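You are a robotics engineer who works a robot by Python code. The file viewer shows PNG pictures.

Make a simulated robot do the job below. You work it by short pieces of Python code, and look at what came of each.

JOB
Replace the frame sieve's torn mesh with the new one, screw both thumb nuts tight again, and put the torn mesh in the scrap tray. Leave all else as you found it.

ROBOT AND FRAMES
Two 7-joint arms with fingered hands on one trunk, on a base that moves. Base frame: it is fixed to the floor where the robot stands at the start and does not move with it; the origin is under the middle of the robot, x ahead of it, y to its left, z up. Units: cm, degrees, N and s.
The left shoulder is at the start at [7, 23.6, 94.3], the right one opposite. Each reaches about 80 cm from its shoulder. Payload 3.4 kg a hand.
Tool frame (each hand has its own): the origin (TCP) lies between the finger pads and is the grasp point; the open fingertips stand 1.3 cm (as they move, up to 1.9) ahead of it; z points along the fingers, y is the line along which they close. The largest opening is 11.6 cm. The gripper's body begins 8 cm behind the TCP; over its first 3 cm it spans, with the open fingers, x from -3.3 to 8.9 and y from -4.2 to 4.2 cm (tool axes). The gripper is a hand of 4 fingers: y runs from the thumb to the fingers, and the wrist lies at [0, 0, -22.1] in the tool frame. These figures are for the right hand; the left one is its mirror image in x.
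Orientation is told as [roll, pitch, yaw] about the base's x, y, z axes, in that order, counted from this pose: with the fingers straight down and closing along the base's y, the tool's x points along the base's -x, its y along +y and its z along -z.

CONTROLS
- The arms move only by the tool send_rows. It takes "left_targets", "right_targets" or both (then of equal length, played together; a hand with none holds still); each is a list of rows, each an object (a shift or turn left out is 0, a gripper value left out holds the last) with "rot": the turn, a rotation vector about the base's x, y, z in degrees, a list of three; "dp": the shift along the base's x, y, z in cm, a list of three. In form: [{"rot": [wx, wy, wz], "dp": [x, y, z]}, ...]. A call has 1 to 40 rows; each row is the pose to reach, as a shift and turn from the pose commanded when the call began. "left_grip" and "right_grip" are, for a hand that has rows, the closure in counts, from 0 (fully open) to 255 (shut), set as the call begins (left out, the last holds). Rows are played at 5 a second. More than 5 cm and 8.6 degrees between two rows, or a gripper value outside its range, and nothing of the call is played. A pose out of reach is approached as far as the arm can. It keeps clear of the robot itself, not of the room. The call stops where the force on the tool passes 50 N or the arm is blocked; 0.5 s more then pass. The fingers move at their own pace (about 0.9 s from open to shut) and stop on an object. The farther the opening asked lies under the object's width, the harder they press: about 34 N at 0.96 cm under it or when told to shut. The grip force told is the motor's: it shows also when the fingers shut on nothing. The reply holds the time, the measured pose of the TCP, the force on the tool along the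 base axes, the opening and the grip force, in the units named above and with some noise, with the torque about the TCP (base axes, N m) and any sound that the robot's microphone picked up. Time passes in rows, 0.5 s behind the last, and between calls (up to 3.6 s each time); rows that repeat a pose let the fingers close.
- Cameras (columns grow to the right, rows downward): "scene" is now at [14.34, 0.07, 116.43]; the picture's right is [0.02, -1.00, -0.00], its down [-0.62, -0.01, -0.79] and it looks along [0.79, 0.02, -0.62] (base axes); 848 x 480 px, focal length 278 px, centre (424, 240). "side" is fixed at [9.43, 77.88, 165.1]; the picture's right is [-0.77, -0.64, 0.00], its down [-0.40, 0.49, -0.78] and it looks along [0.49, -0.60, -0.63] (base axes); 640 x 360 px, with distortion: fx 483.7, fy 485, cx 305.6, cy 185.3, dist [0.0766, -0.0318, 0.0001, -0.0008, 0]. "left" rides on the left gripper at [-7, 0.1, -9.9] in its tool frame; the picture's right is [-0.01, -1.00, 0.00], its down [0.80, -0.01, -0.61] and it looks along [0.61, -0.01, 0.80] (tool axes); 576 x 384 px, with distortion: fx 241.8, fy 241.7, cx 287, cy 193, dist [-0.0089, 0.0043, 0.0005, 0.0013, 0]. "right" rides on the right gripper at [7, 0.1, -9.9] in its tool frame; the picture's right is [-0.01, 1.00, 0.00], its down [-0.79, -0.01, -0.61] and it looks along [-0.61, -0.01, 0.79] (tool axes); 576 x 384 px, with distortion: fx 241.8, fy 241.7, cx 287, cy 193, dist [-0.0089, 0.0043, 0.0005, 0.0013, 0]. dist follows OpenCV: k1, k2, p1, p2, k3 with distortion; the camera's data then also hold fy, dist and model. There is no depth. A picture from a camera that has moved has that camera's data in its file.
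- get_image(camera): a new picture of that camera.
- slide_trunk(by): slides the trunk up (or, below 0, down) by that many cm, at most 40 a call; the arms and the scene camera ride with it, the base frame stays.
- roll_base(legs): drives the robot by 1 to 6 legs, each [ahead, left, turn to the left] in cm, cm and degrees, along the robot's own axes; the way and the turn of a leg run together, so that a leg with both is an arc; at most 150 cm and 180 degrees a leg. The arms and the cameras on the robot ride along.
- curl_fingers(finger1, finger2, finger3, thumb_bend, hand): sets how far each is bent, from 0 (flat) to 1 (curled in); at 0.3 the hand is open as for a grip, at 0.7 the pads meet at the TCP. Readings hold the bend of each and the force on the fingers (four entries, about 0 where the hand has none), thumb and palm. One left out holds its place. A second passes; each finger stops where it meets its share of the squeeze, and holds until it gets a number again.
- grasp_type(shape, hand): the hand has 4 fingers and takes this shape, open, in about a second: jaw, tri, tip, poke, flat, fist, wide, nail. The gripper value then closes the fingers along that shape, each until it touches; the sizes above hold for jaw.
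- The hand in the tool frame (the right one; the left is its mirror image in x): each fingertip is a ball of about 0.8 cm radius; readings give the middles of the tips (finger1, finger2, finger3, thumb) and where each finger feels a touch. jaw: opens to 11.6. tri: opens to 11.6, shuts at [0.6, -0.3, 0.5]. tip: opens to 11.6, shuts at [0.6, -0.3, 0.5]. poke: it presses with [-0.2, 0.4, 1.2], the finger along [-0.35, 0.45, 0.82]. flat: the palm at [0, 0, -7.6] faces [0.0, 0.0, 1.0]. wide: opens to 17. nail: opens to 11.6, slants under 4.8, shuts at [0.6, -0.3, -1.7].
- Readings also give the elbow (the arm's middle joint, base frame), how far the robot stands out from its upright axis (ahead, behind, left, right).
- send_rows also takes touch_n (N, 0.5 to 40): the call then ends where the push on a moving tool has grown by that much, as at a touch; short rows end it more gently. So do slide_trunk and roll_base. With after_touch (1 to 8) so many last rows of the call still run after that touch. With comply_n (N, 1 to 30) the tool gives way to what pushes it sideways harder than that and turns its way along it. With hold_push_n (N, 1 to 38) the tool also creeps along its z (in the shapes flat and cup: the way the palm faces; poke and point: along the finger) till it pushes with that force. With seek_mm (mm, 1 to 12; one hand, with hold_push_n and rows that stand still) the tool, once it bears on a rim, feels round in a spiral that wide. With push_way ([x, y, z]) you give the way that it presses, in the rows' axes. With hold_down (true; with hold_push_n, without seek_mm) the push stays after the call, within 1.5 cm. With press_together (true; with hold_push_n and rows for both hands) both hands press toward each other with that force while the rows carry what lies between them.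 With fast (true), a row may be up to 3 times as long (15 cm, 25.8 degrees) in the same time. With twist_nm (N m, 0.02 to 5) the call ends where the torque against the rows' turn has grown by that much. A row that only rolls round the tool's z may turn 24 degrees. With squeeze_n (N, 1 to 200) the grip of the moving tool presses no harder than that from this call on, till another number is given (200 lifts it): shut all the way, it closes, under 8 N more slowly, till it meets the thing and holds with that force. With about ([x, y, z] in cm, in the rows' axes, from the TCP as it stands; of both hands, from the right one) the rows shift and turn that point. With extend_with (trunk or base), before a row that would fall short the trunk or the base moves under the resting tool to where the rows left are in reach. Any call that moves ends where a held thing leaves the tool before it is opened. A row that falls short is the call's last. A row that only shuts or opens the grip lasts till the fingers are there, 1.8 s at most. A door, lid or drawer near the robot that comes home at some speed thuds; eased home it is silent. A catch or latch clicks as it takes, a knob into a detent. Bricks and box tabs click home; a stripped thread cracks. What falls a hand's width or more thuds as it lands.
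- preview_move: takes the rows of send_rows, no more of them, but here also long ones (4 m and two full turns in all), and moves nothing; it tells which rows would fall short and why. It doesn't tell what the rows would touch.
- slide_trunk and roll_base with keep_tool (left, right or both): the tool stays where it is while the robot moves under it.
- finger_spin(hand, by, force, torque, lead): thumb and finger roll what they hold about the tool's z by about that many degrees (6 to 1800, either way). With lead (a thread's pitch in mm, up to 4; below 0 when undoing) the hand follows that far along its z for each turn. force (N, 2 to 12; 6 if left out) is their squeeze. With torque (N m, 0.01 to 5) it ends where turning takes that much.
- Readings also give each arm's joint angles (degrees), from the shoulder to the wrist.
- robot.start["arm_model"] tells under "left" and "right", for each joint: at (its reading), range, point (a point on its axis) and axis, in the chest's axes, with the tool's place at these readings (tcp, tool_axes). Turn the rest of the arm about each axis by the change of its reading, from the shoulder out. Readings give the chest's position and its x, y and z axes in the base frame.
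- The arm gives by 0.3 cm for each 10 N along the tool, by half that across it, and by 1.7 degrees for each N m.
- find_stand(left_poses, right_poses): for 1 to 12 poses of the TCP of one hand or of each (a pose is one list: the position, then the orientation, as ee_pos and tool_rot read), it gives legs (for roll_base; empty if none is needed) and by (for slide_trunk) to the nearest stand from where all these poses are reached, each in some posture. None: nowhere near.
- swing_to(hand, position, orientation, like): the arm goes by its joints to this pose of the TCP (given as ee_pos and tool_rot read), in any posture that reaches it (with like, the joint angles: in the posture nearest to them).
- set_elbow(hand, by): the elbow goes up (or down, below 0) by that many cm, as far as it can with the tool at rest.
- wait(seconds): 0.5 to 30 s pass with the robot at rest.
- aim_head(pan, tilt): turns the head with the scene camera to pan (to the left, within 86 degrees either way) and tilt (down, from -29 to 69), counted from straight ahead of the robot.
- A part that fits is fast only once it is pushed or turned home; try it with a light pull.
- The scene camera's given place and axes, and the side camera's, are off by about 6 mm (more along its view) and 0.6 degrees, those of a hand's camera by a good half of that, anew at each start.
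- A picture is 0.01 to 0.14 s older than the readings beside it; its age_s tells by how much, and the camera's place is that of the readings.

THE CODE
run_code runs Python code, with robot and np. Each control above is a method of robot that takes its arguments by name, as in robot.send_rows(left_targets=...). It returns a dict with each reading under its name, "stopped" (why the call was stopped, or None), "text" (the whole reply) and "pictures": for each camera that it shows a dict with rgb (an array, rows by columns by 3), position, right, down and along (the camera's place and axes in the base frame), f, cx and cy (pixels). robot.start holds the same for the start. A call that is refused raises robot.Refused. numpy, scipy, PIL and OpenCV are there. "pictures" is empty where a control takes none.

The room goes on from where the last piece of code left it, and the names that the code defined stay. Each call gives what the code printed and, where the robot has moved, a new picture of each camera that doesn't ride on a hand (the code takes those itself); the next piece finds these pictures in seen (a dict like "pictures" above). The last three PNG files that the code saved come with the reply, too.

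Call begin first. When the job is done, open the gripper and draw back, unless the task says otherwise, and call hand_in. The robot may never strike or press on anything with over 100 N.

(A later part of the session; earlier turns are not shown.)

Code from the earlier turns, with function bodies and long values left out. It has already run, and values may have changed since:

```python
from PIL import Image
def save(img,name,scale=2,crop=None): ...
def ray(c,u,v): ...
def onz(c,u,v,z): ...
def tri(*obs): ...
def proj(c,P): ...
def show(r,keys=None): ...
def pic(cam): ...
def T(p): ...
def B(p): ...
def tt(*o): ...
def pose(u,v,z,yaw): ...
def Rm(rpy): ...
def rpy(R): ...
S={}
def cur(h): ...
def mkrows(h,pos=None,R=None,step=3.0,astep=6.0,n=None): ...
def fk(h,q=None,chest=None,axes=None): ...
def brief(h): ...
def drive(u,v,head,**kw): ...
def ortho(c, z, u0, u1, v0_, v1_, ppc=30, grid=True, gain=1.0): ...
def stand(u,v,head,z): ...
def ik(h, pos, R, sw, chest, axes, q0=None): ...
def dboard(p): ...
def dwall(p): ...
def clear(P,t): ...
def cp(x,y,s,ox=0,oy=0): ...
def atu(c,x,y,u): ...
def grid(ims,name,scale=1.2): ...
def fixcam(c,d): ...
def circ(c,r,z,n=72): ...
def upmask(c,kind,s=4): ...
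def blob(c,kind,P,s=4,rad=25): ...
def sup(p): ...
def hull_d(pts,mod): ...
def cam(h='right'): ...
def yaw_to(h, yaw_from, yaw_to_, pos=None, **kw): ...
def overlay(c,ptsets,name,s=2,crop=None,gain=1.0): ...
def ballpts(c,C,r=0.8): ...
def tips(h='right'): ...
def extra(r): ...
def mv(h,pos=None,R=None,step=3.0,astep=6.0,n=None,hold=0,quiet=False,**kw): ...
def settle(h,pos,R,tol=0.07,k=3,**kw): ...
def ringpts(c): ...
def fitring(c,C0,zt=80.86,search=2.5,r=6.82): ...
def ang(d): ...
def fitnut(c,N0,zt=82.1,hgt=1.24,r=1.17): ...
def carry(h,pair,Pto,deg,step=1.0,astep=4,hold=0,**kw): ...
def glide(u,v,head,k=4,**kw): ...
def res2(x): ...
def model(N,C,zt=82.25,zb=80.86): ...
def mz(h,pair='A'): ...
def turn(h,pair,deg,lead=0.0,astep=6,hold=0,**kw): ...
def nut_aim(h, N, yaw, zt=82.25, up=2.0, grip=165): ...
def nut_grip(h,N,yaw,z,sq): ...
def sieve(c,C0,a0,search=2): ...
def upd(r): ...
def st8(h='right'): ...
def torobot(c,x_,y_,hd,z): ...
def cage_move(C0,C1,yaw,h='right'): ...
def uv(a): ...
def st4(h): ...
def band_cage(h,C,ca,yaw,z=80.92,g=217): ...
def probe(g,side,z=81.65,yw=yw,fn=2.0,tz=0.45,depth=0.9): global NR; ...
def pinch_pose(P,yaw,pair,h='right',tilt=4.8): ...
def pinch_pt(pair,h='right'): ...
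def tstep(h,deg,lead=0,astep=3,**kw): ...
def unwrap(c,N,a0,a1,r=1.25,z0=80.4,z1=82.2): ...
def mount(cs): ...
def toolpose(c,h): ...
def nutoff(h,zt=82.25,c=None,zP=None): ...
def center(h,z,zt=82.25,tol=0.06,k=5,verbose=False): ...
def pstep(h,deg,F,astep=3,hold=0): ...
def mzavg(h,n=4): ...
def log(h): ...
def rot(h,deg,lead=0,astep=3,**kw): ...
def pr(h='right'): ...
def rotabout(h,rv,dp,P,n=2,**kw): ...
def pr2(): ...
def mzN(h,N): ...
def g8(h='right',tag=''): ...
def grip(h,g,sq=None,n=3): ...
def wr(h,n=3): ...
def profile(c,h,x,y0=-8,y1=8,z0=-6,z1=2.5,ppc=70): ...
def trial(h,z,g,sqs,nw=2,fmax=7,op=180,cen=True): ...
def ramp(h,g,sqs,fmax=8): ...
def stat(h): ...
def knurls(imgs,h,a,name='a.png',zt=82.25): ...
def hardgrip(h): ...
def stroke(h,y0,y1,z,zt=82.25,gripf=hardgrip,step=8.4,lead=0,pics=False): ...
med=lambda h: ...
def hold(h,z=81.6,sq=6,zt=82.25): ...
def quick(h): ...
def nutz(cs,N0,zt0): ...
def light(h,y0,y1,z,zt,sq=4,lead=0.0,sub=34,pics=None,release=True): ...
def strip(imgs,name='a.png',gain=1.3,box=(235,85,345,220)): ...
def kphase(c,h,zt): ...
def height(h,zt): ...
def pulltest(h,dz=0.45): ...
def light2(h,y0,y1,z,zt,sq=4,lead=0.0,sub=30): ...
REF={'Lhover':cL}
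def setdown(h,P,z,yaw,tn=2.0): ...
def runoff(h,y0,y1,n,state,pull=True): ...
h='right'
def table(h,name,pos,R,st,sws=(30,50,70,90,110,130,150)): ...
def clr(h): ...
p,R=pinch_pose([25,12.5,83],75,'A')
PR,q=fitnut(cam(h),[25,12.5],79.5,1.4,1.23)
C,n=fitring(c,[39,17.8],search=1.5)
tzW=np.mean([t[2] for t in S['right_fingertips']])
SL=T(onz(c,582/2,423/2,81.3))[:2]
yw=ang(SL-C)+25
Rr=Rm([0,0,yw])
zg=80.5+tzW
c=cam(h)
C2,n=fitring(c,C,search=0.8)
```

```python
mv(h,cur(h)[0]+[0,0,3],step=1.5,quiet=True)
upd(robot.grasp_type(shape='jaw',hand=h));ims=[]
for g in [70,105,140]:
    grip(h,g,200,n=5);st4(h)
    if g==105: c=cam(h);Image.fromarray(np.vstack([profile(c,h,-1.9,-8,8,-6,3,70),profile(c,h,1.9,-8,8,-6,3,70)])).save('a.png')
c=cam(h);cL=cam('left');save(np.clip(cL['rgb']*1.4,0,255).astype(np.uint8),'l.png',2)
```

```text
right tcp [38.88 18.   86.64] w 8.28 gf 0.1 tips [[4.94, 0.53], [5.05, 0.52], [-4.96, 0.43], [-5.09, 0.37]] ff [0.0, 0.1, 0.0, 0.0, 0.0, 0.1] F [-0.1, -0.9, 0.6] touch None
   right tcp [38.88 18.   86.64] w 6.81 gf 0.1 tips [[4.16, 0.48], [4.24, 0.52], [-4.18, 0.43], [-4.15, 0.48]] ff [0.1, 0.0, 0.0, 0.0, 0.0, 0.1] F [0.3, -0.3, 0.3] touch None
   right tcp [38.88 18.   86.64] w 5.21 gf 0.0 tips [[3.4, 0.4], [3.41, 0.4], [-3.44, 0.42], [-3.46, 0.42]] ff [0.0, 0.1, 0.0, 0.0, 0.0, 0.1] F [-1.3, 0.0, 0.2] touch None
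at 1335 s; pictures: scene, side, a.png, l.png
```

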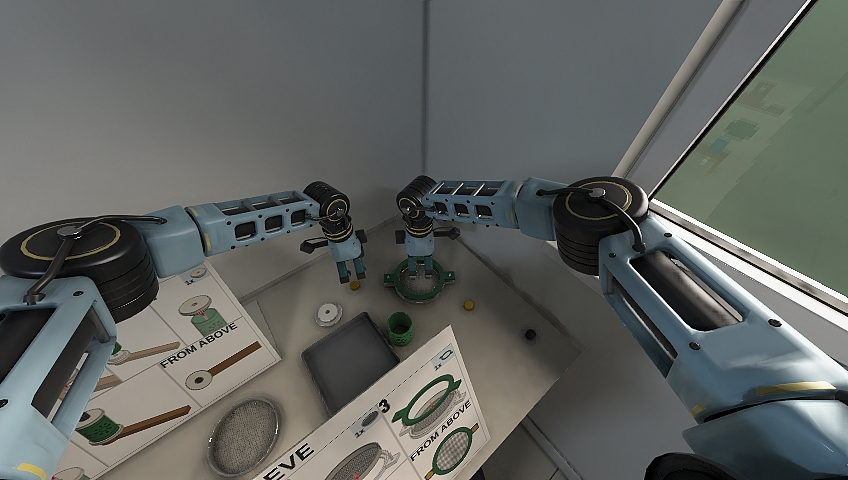

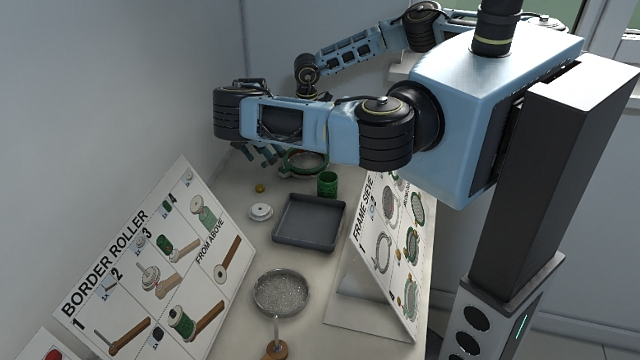

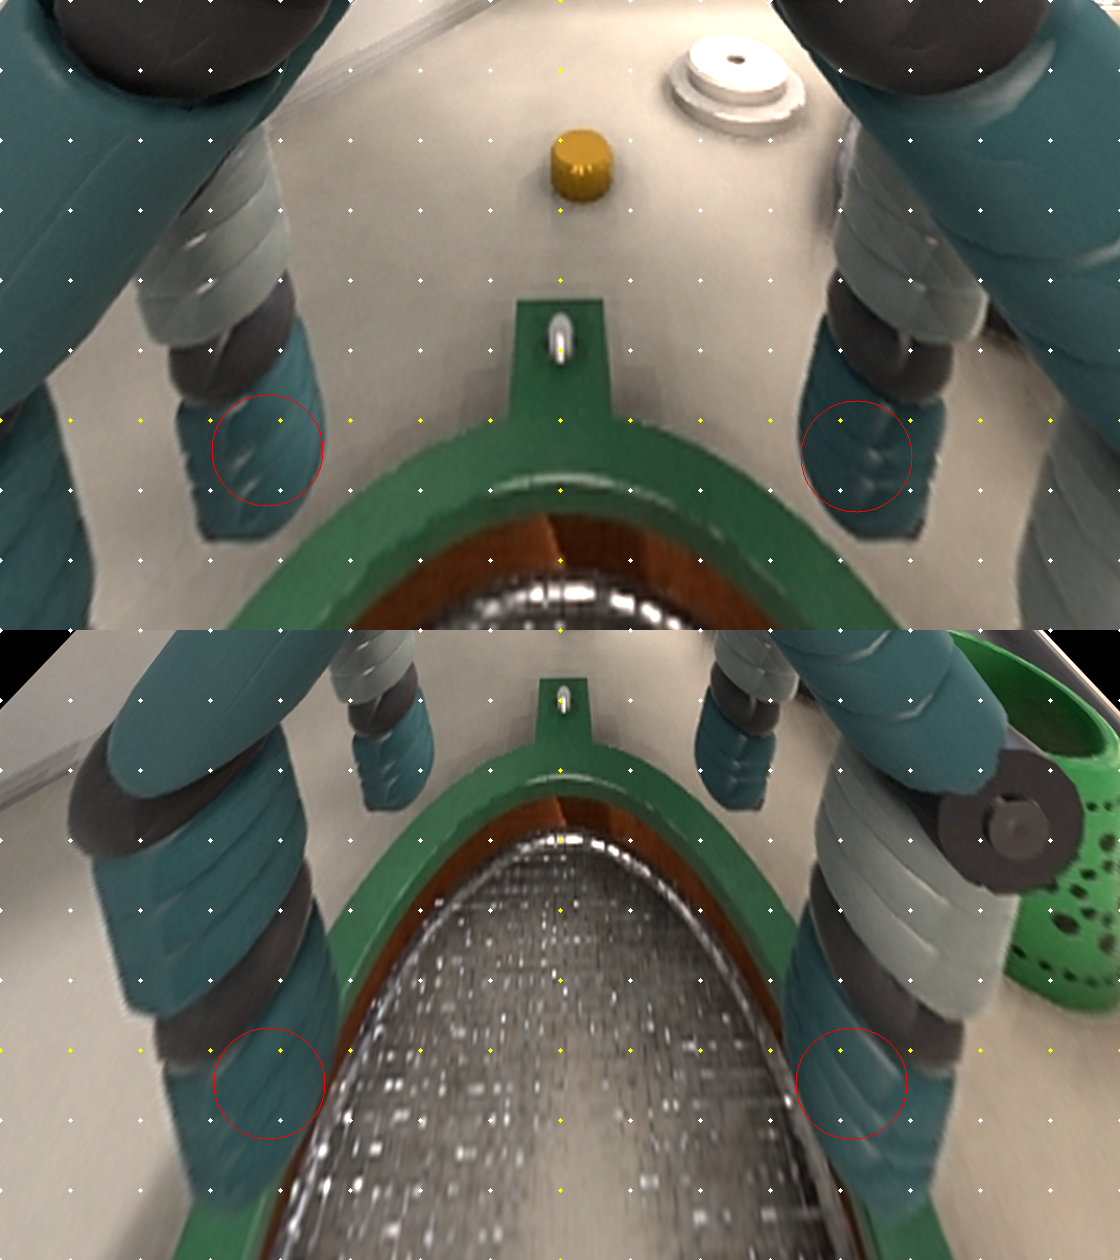

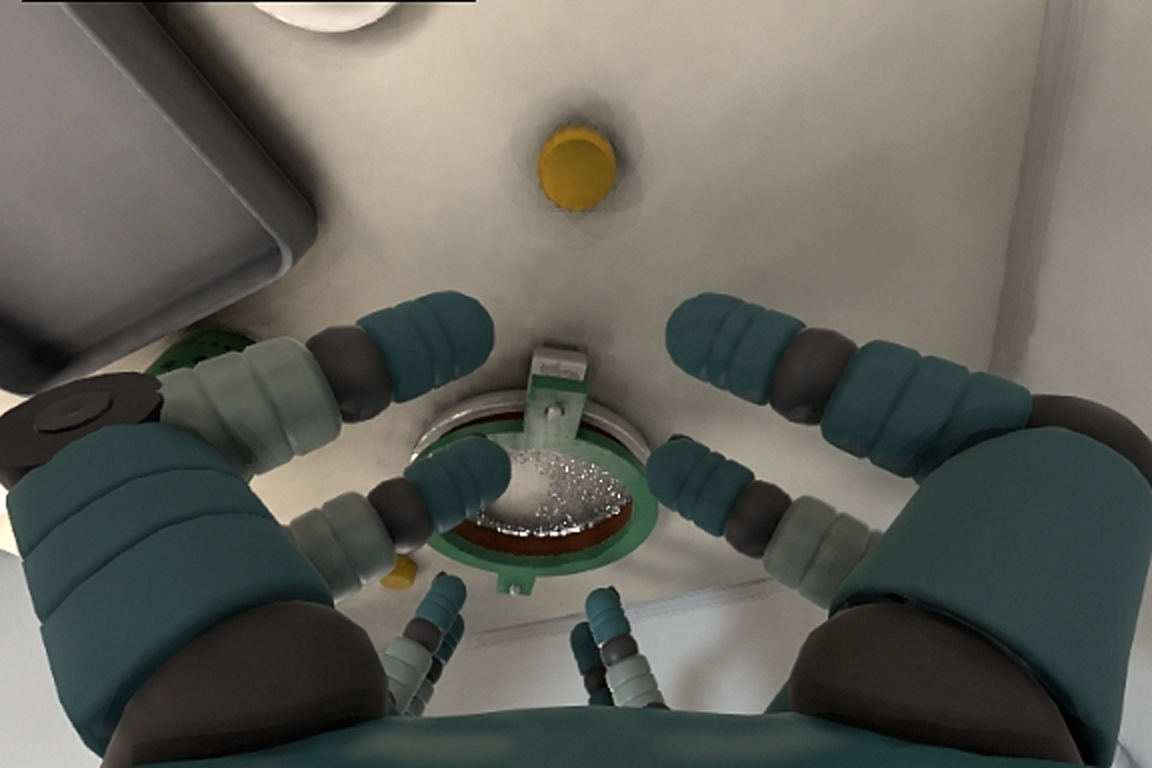

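```python
def ringoff(h,zt=80.86,c=None,r=6.82):
    c=c or cam(h);p,R=toolpose(c,h);P=T(p)[:2];C,n=fitring(c,P,zt=zt,search=0.8,r=r);return C,n,C-P
for z in [83.5,82.3]:
    C,n,d=ringoff(h);print(C,n,d);mv(h,np.r_[cur(h)[0][:2]+B(d)-B([0,0]),z],Rr,step=1.0,quiet=True,hold=1)
C,n,d=ringoff(h);print(C,n,d)
r=mv(h,np.r_[cur(h)[0][:2]+B(d)-B([0,0]),80.95],Rr,step=0.35,quiet=True,touch_n=3,hold=1);print(ringoff(h));st4(h)
grip(h,105,n=3);st4(h)
grip(h,75,n=3);st4(h)
c=cam(h);save(np.clip(c['rgb']*1.4,0,255).astype(np.uint8),'r.png',2);print(ringoff(h,c=c))
```

```text
[38.92 18.01] 164 [0.07 0.06]
[38.98 17.95] 159 [-0.01 -0.06]
[38.86 18.04] 187 [ 0.03 -0.05]
(array([38.93, 18.09]), 199, array([-0.01,  0.03]))
   right tcp [38.92 18.03 80.91] w 5.21 gf 0.0 tips [[3.4, 0.4], [3.41, 0.4], [-3.44, 0.42], [-3.46, 0.42]] ff [0.0, 0.0, 0.0, 0.0, 0.0, 0.0] F [-0.4, -0.1, 0.0] touch None
   right tcp [38.94 17.99 80.91] w 6.67 gf 0.1 tips [[4.19, 0.47], [4.06, 0.42], [-4.21, 0.42], [-4.16, 0.41]] ff [0.1, 0.0, 0.0, 0.0, 0.1, 0.1] F [-0.1, -0.2, -0.5] touch None
   right tcp [38.89 17.85 81.04] w 7.85 gf 0.1 tips [[4.58, 0.5], [4.62, 0.44], [-4.69, 0.55], [-4.86, 0.59]] ff [19.3, 18.7, 16.6, 0.0, 20.2, 0.0] F [2.0, -0.3, 4.7] touch [[2.19, 5.12, 0.52], [-2.28, 5.12, 0.55], [-2.21, -5.17, 0.54], [2.09, -5.1, 0.46]]
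(array([39.11, 17.89]), 196, array([ 0.04, -0.01]))
at 1346 s; pictures: scene, side, r.png
```

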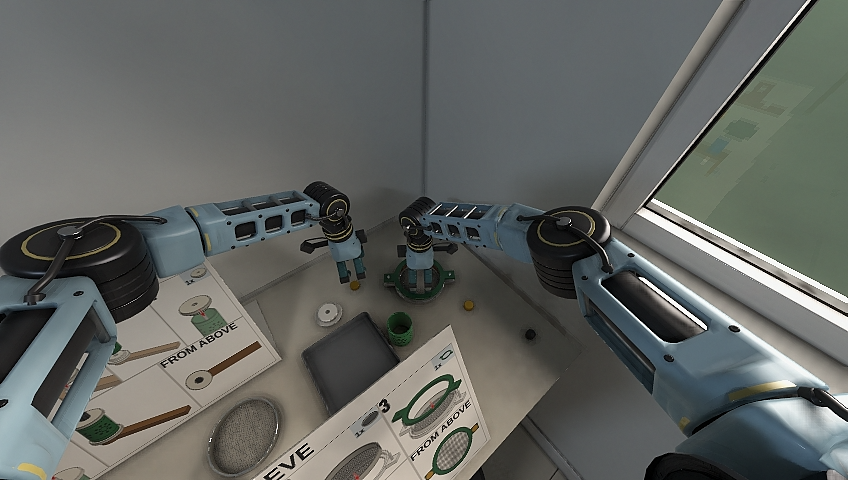

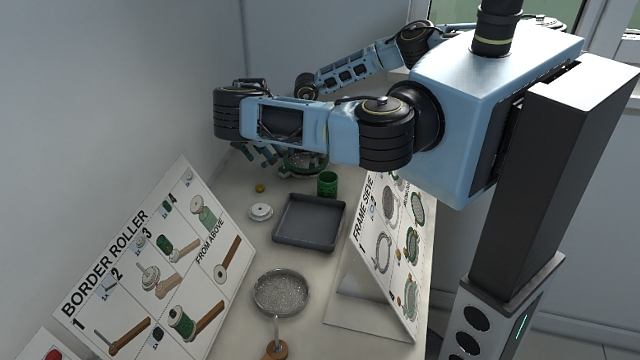

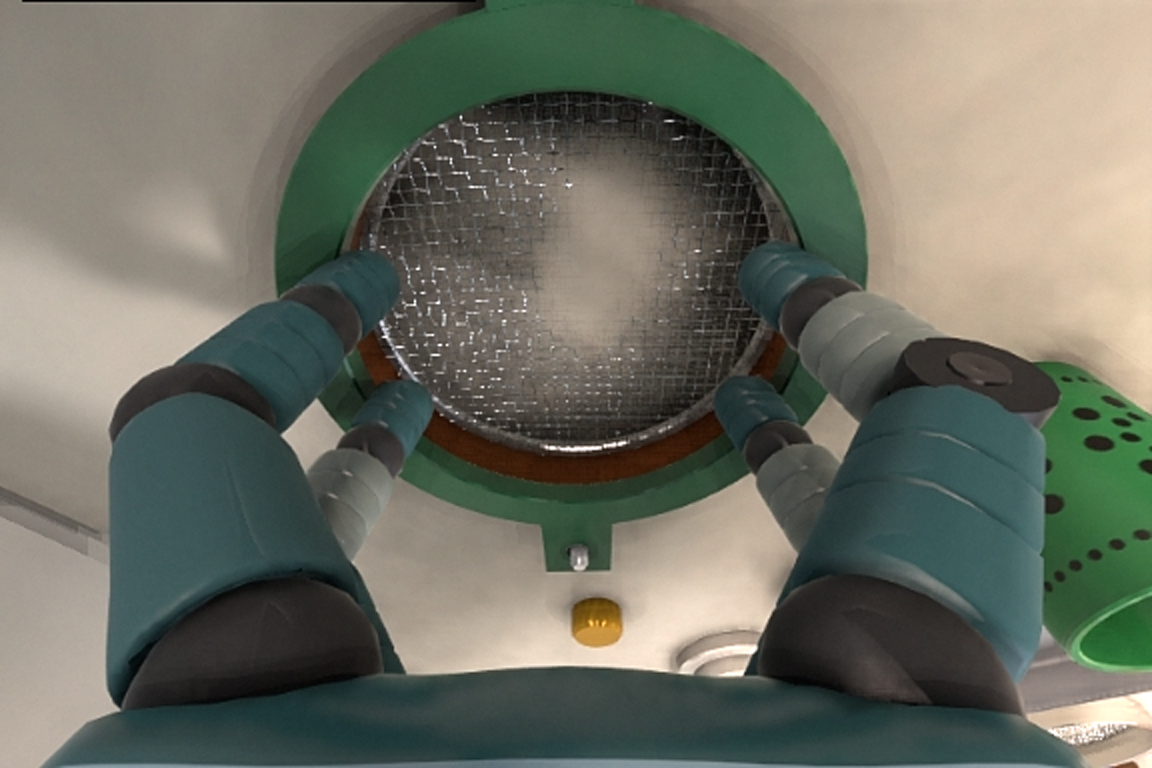

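```python
grip(h,85,n=4);st4(h);upd(robot.wait(seconds=1));st4(h)
ims=[cam(h)]
for i in range(4):
    upd(robot.send_rows(right_targets=[{'dp':[0,0,0.2]}]+[{'dp':[0,0,0.4]}]*3));print(T(S['right_ee_pos']),S['right_mean force'],S['right_wrist_torque'],S['right_finger forces']);ims.append(cam(h))
    if S['right_mean force'][2]<-2.5: break
save(np.clip(np.hstack([ims[0]['rgb'][:330,120:460],ims[-1]['rgb'][:330,120:460]])*1.4,0,255).astype(np.uint8),'r.png',2.5)
save(np.clip(cam('left')['rgb'][150:320,180:360]*1.4,0,255).astype(np.uint8),'l.png',5)
```

```text
right tcp [38.85 17.87 81.07] w 7.73 gf 0.1 tips [[4.71, 0.4], [4.72, 0.53], [-4.55, 0.51], [-4.74, 0.49]] ff [15.3, 13.5, 13.7, 0.0, 15.6, 0.0] F [0.0, 0.1, 3.7] touch [[2.24, 5.22, 0.54], [-2.2, 5.17, 0.55], [-2.15, -5.06, 0.53], [2.15, -5.12, 0.45]]
   right tcp [38.86 17.88 81.07] w 7.73 gf 0.0 tips [[4.71, 0.4], [4.72, 0.53], [-4.55, 0.51], [-4.68, 0.48]] ff [15.4, 13.8, 14.9, 0.1, 16.6, 0.1] F [0.0, 0.8, 3.3] touch [[2.17, 5.22, 0.53], [-2.22, 5.24, 0.47], [-2.18, -5.18, 0.51], [2.21, -5.04, 0.47]]
[38.92 17.91 81.25] [-0.08, 0.28, -1.03] [0.01, 0.01, 0.04] [13.5, 15.0, 14.6, 0.0, 16.0, 0.0]
[38.89 18.02 81.59] [0.17, 0.08, -1.38] [0.0, -0.01, 0.02] [15.8, 13.6, 16.5, 0.1, 13.5, 0.1]
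[38.98 17.95 82.15] [0.11, 0.16, -1.31] [0.0, 0.01, 0.0] [14.6, 14.3, 15.6, 0.0, 13.6, 0.1]
[39.04 17.93 82.48] [-0.26, -0.41, -1.06] [0.01, 0.02, -0.02] [13.9, 15.4, 15.1, 0.1, 14.2, 0.1]
at 1352 s; pictures: scene, side, r.png, l.png
```

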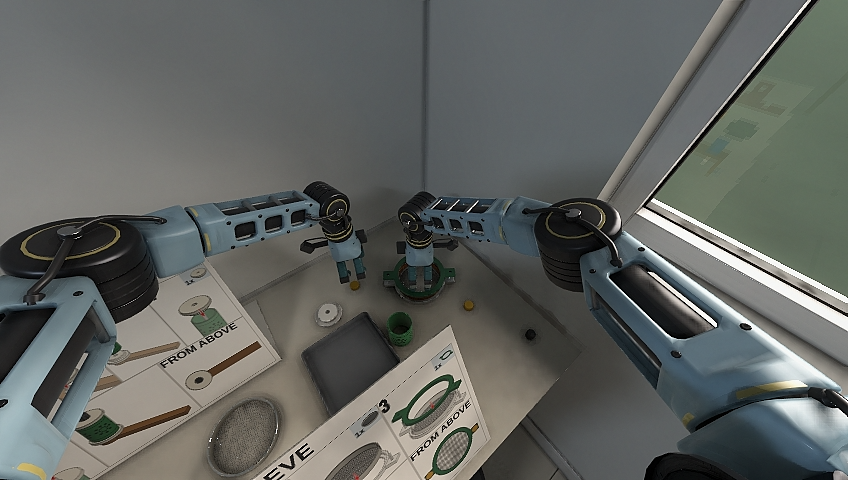

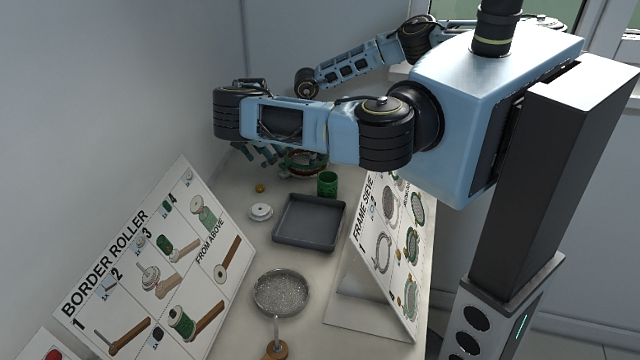

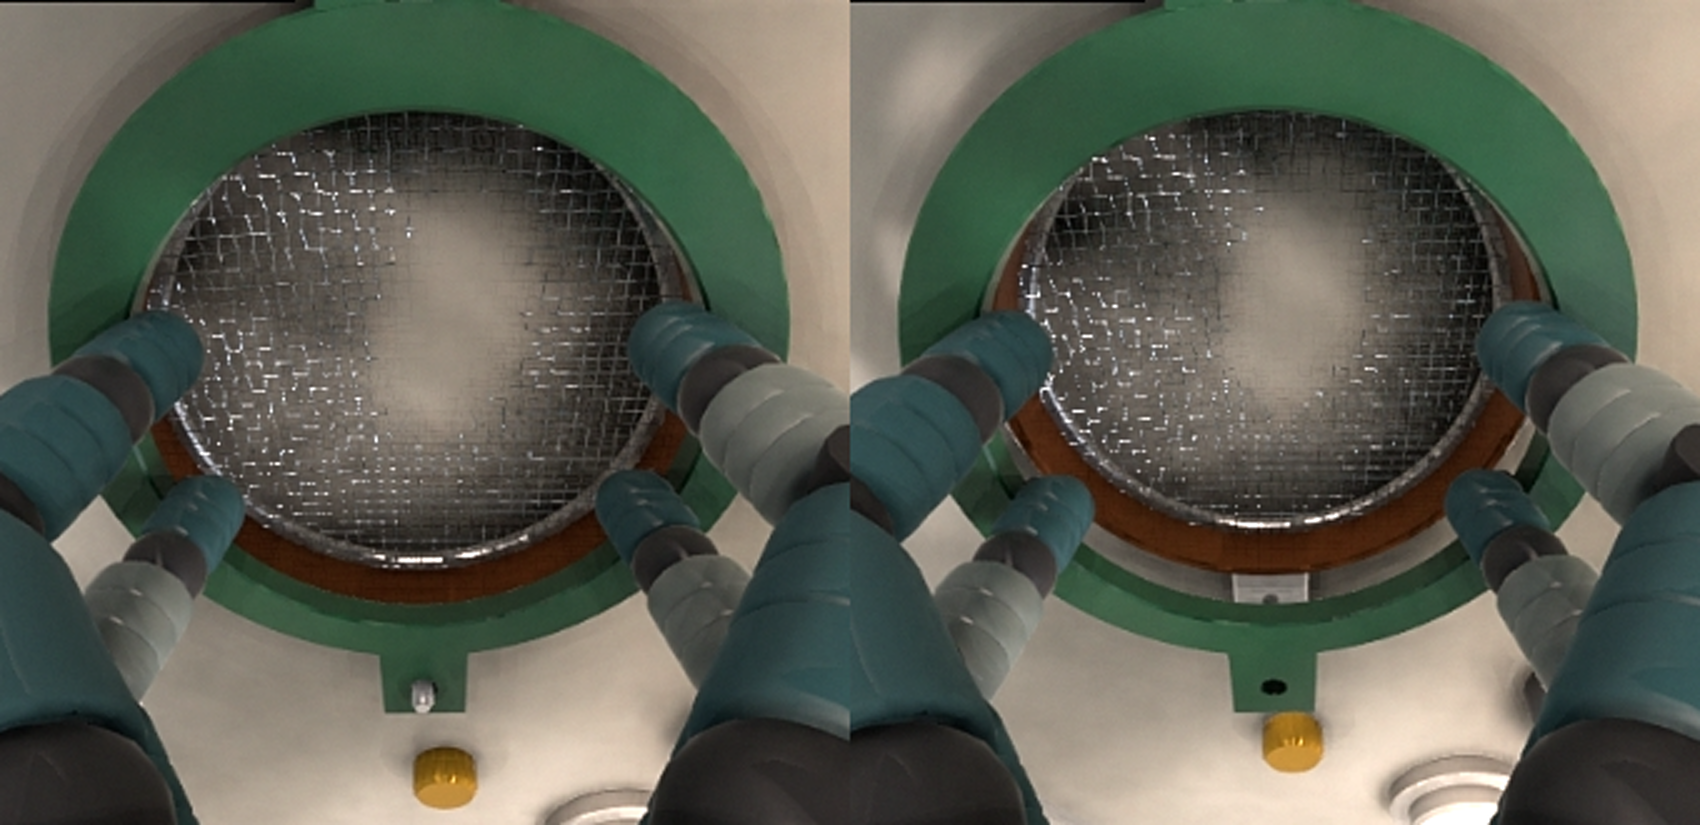

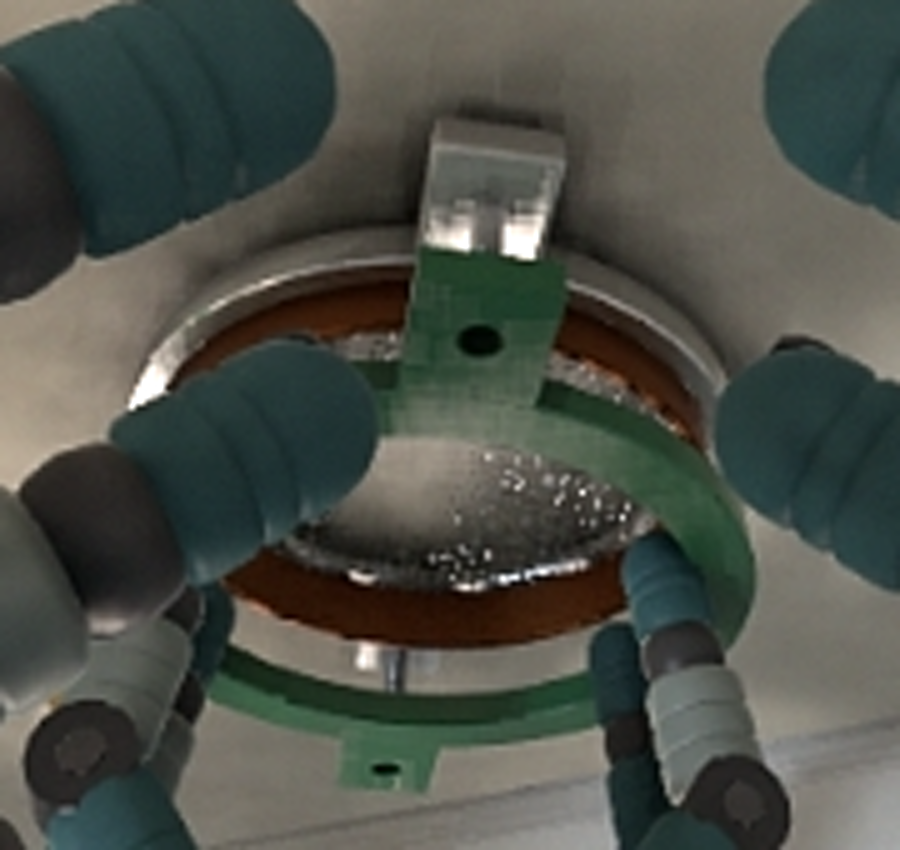

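```python
REF['ring0']=ims[0];REF['ring1']=ims[-1];REF['ringpose']=cur(h)
mv(h,cur(h)[0]+[0,0,4.0],step=0.8,quiet=True,hold=1);c=cam(h);REF['ring2']=c;save(np.clip(c['rgb']*1.4,0,255).astype(np.uint8),'r.png',2)
mv(h,B([33,16,86.5]),Rr,step=1.2,quiet=True);clr(h)
r=upd(robot.set_elbow(hand=h,by=6));clr(h)
mv(h,B([27,15.5,86]),Rr,step=1.2,quiet=True);clr(h);brief(h);st4(h)
cL=cam('left');save(np.clip(cL['rgb']*1.4,0,255).astype(np.uint8),'l.png',2)
```

```text
right clear [4.0, 14.5] el [  6.9   7.3 122.1] tcp [33.19 15.98 86.62] chest 123.77
   right clear [5.7, 14.8] el [  9.8  10.9 127.9] tcp [33.16 15.98 86.62] chest 123.5
   right clear [4.3, 11.8] el [  5.7   6.5 128.1] tcp [26.92 15.7  85.98] chest 123.48
right stop: None | T [26.92 15.7  85.98] B [73.76, -18.99, 85.98] rot [0.0, 0.0, 79.7] F [0.8, 0.0, -1.2] M [0.01, 0.01, 0.01] w 7.74 ff 0.1
   q [104.7, 20.5, -137.7, 95.3, -76.3, 47.6, 65.5] sh [-11.81  27.25 123.5 ] el [  5.67   6.53 128.1 ] wr [ 26.8   15.62 108.08] t 1358.2
   right tcp [26.92 15.7  85.98] w 7.74 gf 0.1 tips [[4.62, 0.44], [4.72, 0.53], [-4.68, 0.48], [-4.73, 0.51]] ff [14.6, 15.1, 17.1, 0.0, 12.4, 0.0] F [0.8, 0.0, -1.2] touch [[2.26, 5.1, 0.45], [-2.25, 5.22, 0.46], [-2.18, -5.19, 0.49], [2.25, -5.14, 0.53]]
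at 1358 s; pictures: scene, side, r.png, l.png
```

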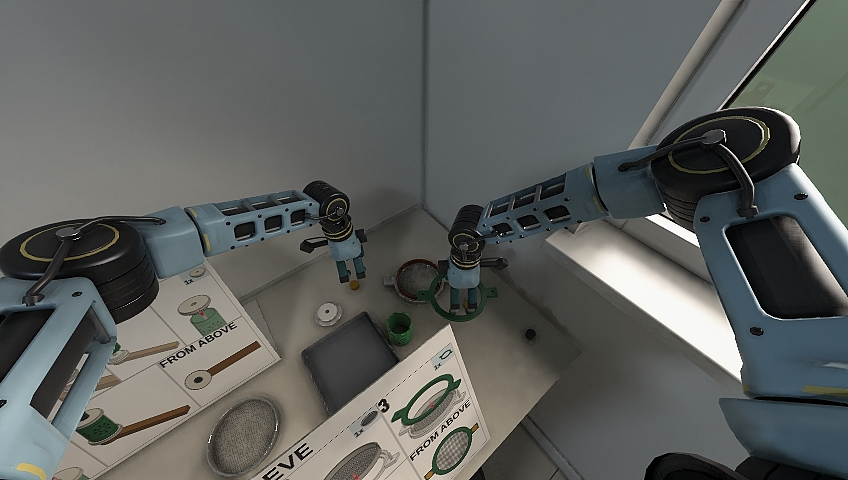

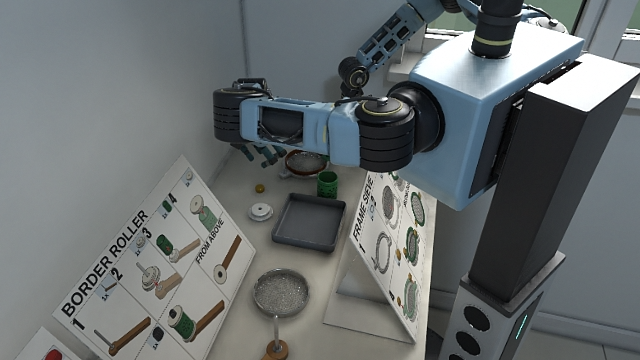

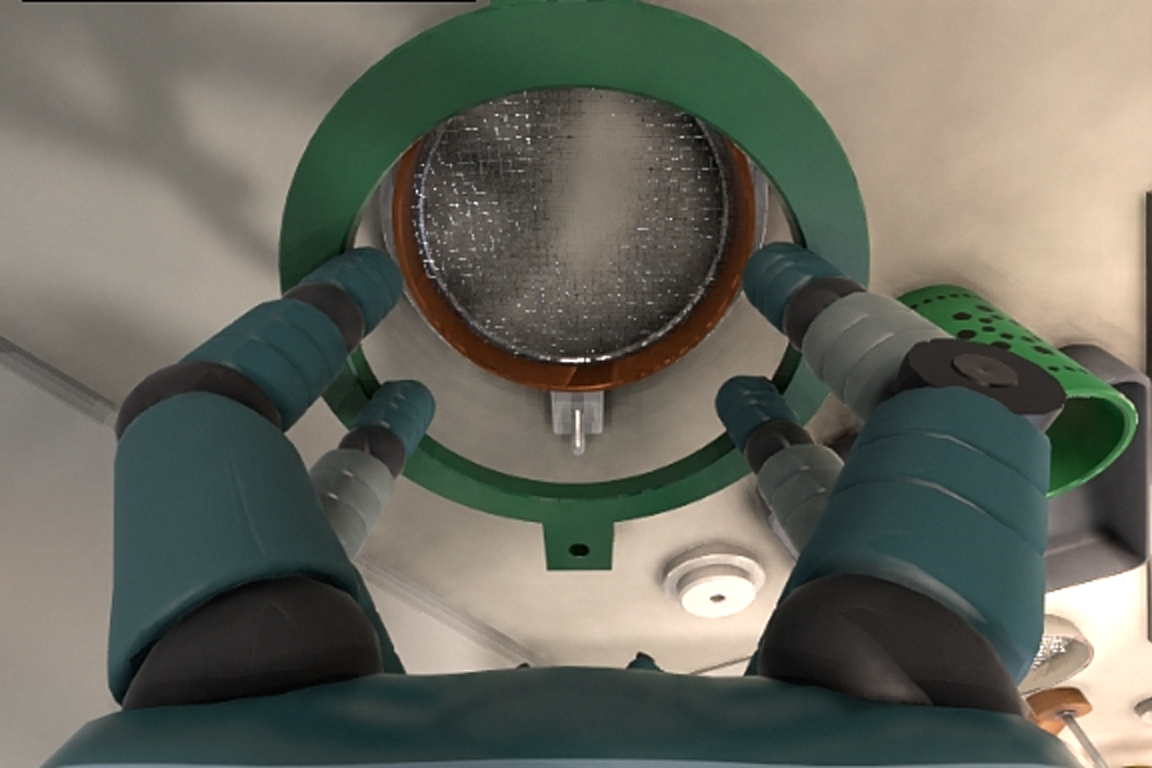

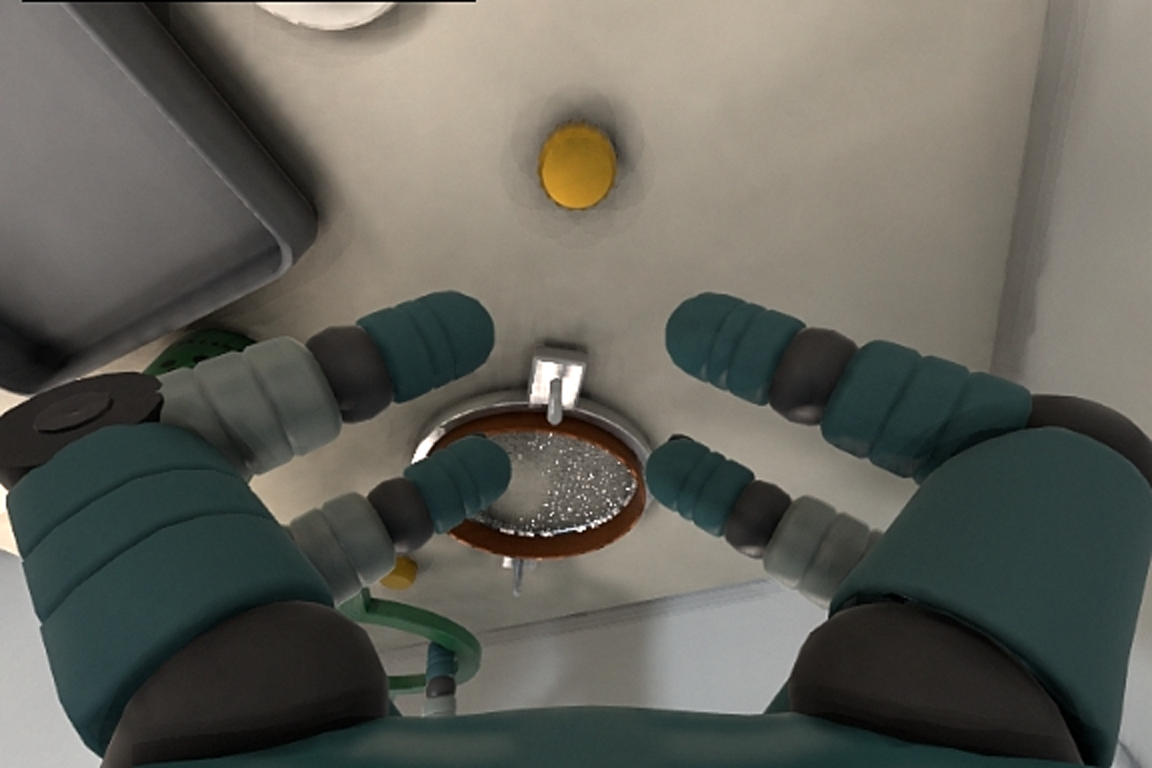

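```python
r=upd(robot.set_elbow(hand=h,by=3));clr(h)
mv(h,B([24,17,86]),Rr,step=1.2,quiet=True);clr(h)
r=upd(robot.set_elbow(hand=h,by=3));clr(h)
mv(h,B([21.5,17.5,86]),Rr,step=1.2,quiet=True);clr(h);brief(h)
mv('left',cur('left')[0]+[0,0,2],quiet=True)
glide(-5.4,49.2,-12.5,k=2,keep_tool='both');clr('right');clr('left');st4('right')
print(S['robot x, y, heading'],S['chest position'])
```

```text
right clear [5.1, 11.8] el [  7.4   9.  130.7] tcp [26.82 15.62 85.86] chest 123.45
   right clear [5.1, 9.3] el [  6.3   8.2 131.7] tcp [24.03 16.9  86.01] chest 123.67
   right clear [5.1, 9.3] el [  6.4   8.2 131.6] tcp [24.05 16.9  86.01] chest 123.67
   right clear [5.3, 7.5] el [  5.1   7.3 131.8] tcp [21.4  17.6  86.17] chest 123.44
right stop: None | T [21.4  17.6  86.17] B [67.96, -19.6, 86.17] rot [-0.3, 0.1, 79.9] F [-0.4, -0.5, -0.7] M [-0.01, 0.05, 0.01] w 7.8 ff 0.1
   q [113.7, 19.4, -147.0, 110.5, -80.4, 38.3, 76.8] sh [-11.74  27.36 123.47] el [  5.08   7.27 131.82] wr [ 21.41  17.77 108.31] t 1361.7
base [-5.12 50.01] -10.5 None R el [  3.84   7.24 131.67] tcp [21.44 17.61 86.12] L el [ 41.4   61.23 120.57] tcp [47.6  31.22 88.49]
base [-5.32 49.05] -12.4 None R el [  3.73   7.14 131.1 ] tcp [21.61 17.51 85.98] L el [ 41.93  61.46 120.82] tcp [47.63 31.26 88.31]
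   right clear [5.8, 7.3] el [  4.3   7.1 130.9] tcp [21.61 17.51 85.98] chest 123.49
   left clear [29.9, 11.9] el [ 42.2  61.2 120.8] tcp [47.63 31.26 88.31] chest 123.49
   right tcp [21.61 17.51 85.98] w 7.77 gf 0.0 tips [[4.68, 0.38], [4.72, 0.53], [-4.73, 0.52], [-4.67, 0.5]] ff [15.5, 14.8, 17.9, 0.1, 12.7, 0.0] F [-0.1, -0.4, -1.7] touch [[2.24, 5.23, 0.54], [-2.26, 5.1, 0.44], [-2.16, -5.1, 0.51], [2.15, -5.12, 0.6]]
[30.45, -2.39, -12.4] [30.73, -1.96, 123.49]
at 1365 s; pictures: scene, side
```

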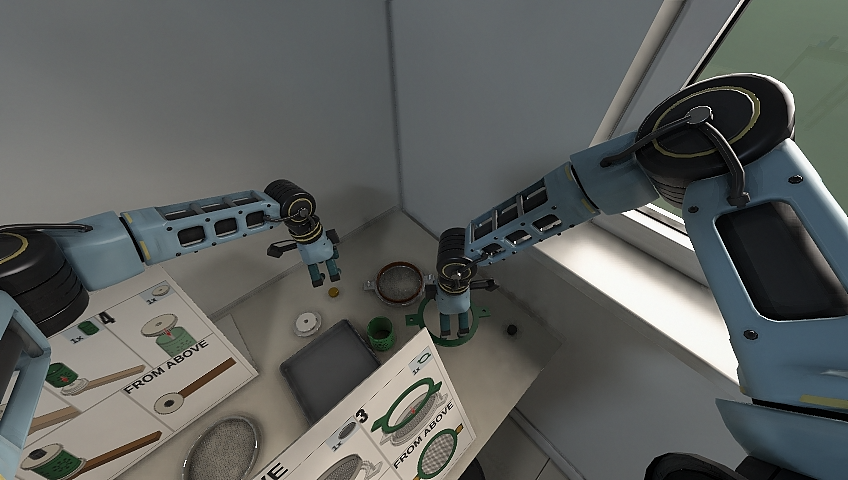

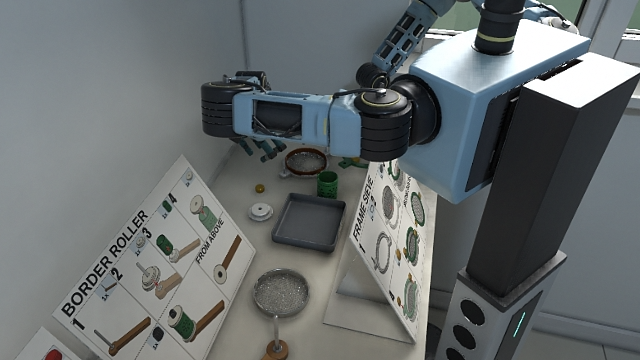

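```python
h='left';RL=Rm([0,0,80]);Cb=np.array([38.95,17.98])
upd(robot.grasp_type(shape='jaw',hand=h));grip(h,135,200,n=4)
print(robot.preview_move(left_targets=mkrows(h,B([*Cb,80.2]),RL))['text'][-200:])
mv(h,B([43,23,88]),RL,step=2,quiet=True);mv(h,B([*Cb,87]),RL,step=2,quiet=True,hold=1);clr(h)
c1=cam(h)
mv(h,B([*Cb,83]),RL,step=1.5,quiet=True,hold=1);c2=cam(h);clr(h)
S1=Cb+8.2*uv(55);S2=Cb-8.2*uv(55)
sets=[circ(Cb,6.25,80.13),circ(Cb,5.9,80.13),circ(Cb,5.6,78.9),circ(Cb,6.85,79.0),np.array([B([*S1,81.4]),B([*S2,81.4]),B([*S1,79]),B([*S2,79])])]
overlay(c1,sets,'a.png',3,crop=(130,0,450,300),gain=1.3);overlay(c2,sets,'b.png',3,crop=(110,0,470,320),gain=1.3)
```

```text
every row is in reach
left fingertips at the last pose, as now bent (base frame): [[80.6, -9.4, 79.6], [80.0, -13.1, 79.6], [86.9, -14.3, 79.7], [87.5, -10.6, 79.7]]
   left clear [14.8, 11.3] el [ 35.9  46.9 118.6] tcp [38.98 18.08 87.04] chest 123.43
   left clear [14.8, 10.5] el [ 34.6  46.1 116.3] tcp [39.11 17.89 83.09] chest 123.43
at 1374 s; pictures: scene, side, a.png, b.png
```

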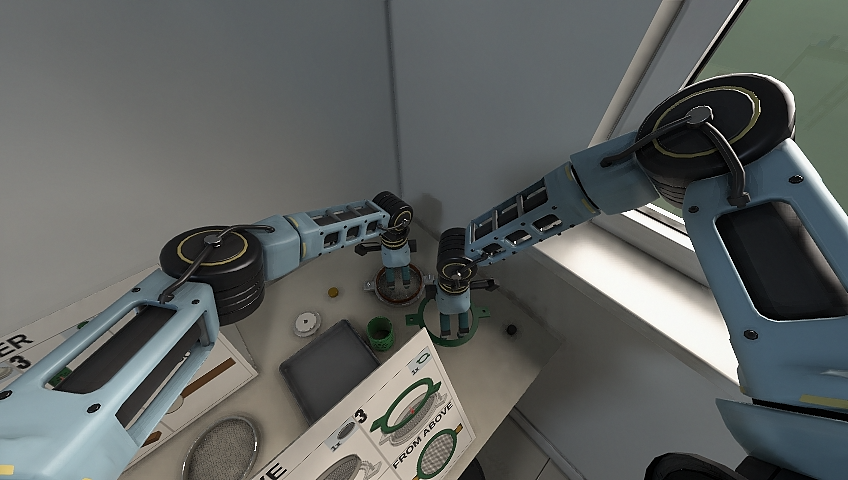

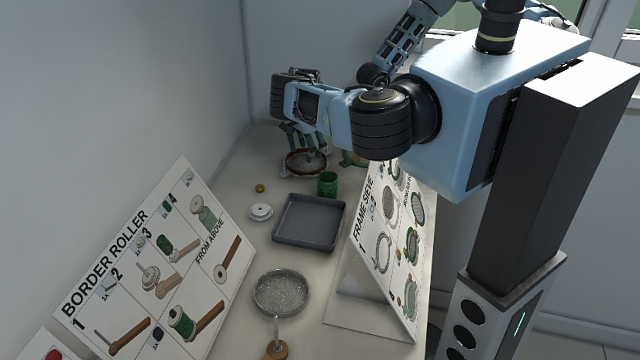

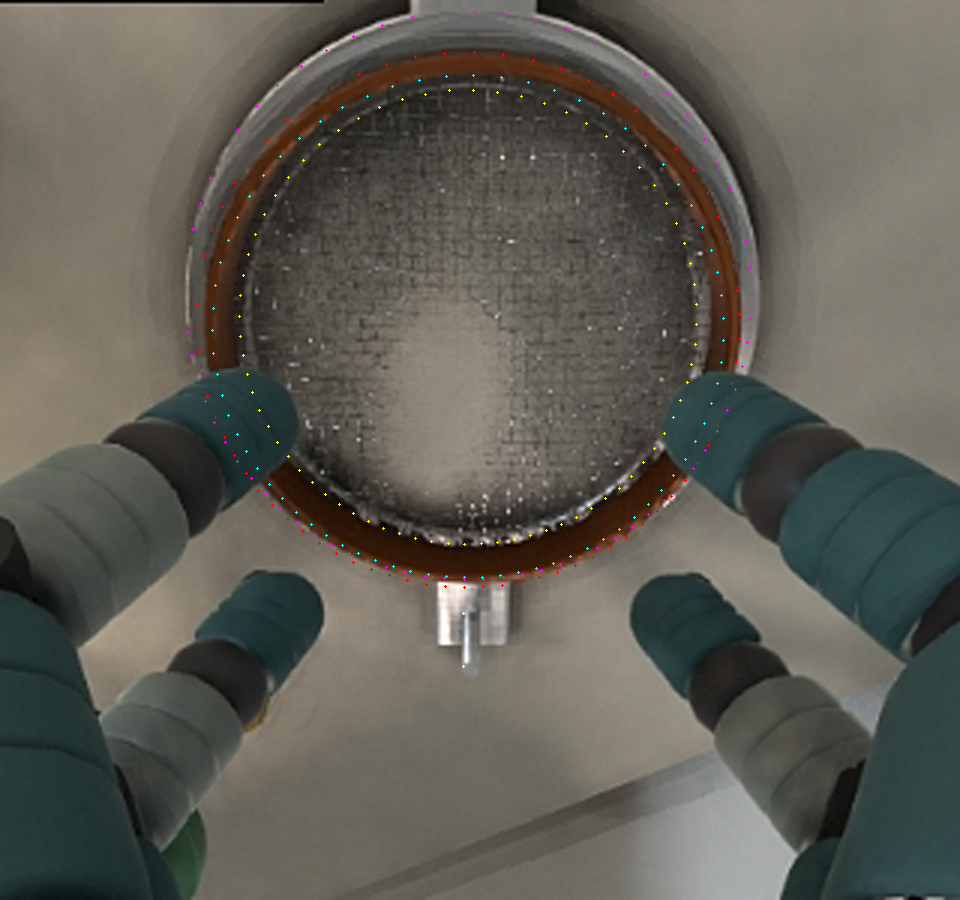

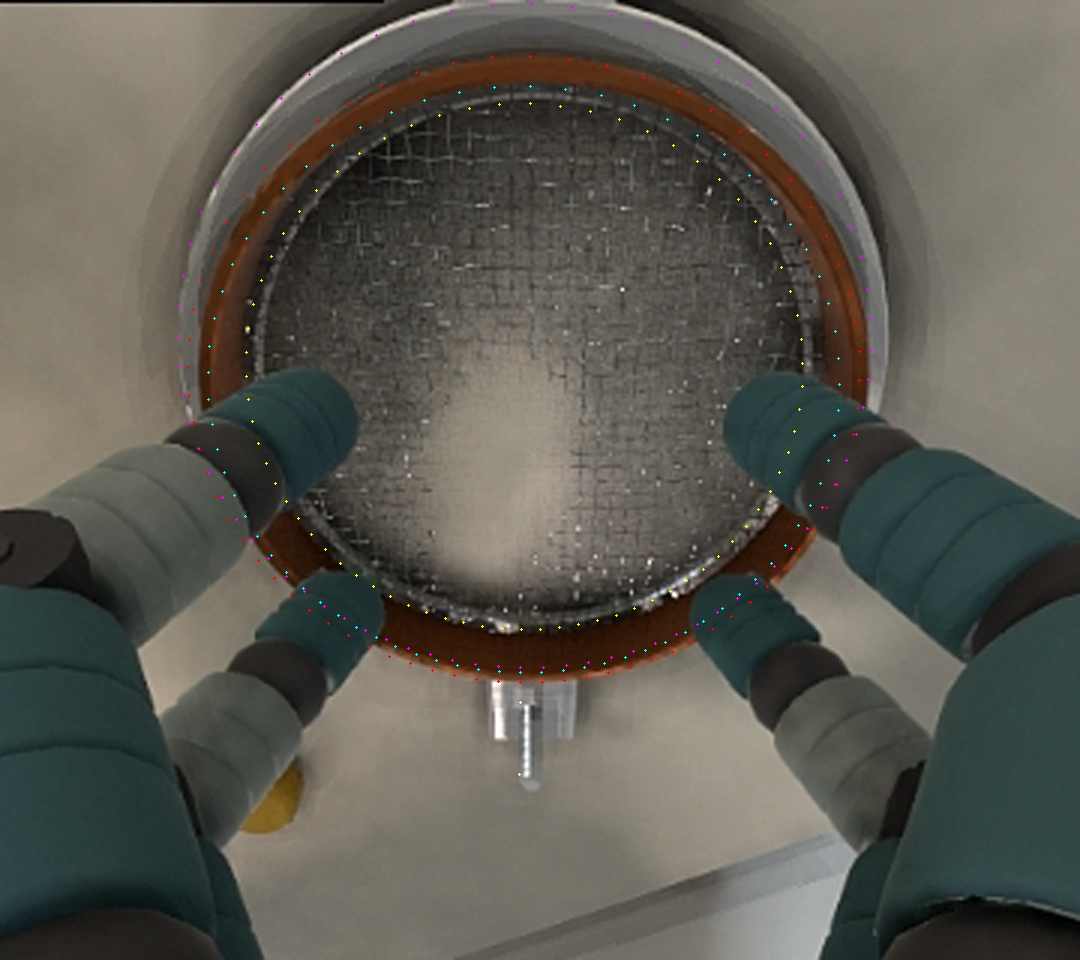

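```python
REF['base_c1']=c1;REF['base_c2']=c2;REF['baseL']=cur('left')
Cm=Cb+0.07*uv(-35)
mv(h,B([*Cm,81.5]),RL,step=0.7,quiet=True,hold=1);settle(h,B([*Cm,81.5]),RL,tol=0.1)
r=mv(h,B([*Cm,80.4]),RL,step=0.2,quiet=True,touch_n=2.5,hold=1);st4(h)
def ingrip(h,gs,f=5):
    for g in gs:
        grip(h,g,n=3);ff=[S[h+'_finger forces'][i] for i in(0,1,2,4)];print('g',g,end='');st4(h)
        if np.mean(ff)>f: return True
    return False
print(ingrip(h,[100,82,72,62]))
c=cam(h);REF['meshgrip']=c;save(np.clip(c['rgb']*1.4,0,255).astype(np.uint8),'l.png',2)
```

```text
left stop: stopped in row 2 (right hand): the held thing left the tool; the commanded pose is now the measured one | T [39.   17.9  83.02] B [83.78, -11.9, 83.02] rot [0.0, 0.0, 80.0] F [0.4, 0.5, -0.1] M [-0.03, -0.02, -0.02] w 5.42 ff 0.1
   q [76.7, 1.4, -106.7, 49.0, -89.3, 68.5, 51.8] sh [ 14.76  63.8  123.42] el [ 34.53  46.06 116.27] wr [ 38.95  18.01 105.19] t 1374.7
   >> ['stopped in row 2 (right hand): the held thing left the tool; the commanded pose is now the measured one']
   left tcp [38.87 17.84 80.37] w 5.42 gf 0.1 tips [[3.57, 0.52], [3.49, 0.51], [-3.49, 0.38], [-3.46, 0.4]] ff [0.1, 0.0, 0.0, 0.0, 0.0, 0.0] F [0.5, 0.5, -0.1] touch None
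g 100   left tcp [38.87 17.83 80.38] w 6.91 gf 0.1 tips [[4.31, 0.5], [4.34, 0.39], [-4.29, 0.49], [-4.27, 0.33]] ff [0.0, 0.0, 0.0, 0.0, 0.0, 0.0] F [1.4, -0.1, 0.1] touch None
g 82   left tcp [38.87 17.83 80.38] w 7.75 gf 0.1 tips [[4.68, 0.5], [4.66, 0.52], [-4.69, 0.4], [-4.67, 0.39]] ff [0.2, 1.0, 1.0, 0.0, 0.3, 0.0] F [-0.2, -0.2, -0.4] touch [[-2.26, 5.36, 0.52], [2.28, 5.42, 0.64], [2.32, -5.4, 0.57], None]
g 72   left tcp [38.87 17.8  80.39] w 8.16 gf 0.1 tips [[4.68, 0.5], [4.66, 0.52], [-4.78, 0.42], [-4.83, 0.52]] ff [3.1, 3.8, 3.3, 0.1, 3.4, 0.0] F [-0.2, 0.5, 0.5] touch [[-2.34, 5.45, 0.46], [2.23, 5.35, 0.51], [2.23, -5.47, 0.48], [-2.22, -5.53, 0.54]]
g 62   left tcp [38.84 17.79 80.46] w 8.43 gf 0.0 tips [[4.68, 0.5], [4.66, 0.52], [-4.78, 0.42], [-4.83, 0.52]] ff [16.4, 18.7, 16.3, 0.0, 20.7, 0.0] F [-0.5, 0.5, 2.5] touch [[-2.29, 5.33, 0.69], [2.37, 5.44, 0.64], [2.32, -5.54, 0.57], [-2.24, -5.53, 0.64]]
True
at 1385 s; pictures: scene, side, l.png
```

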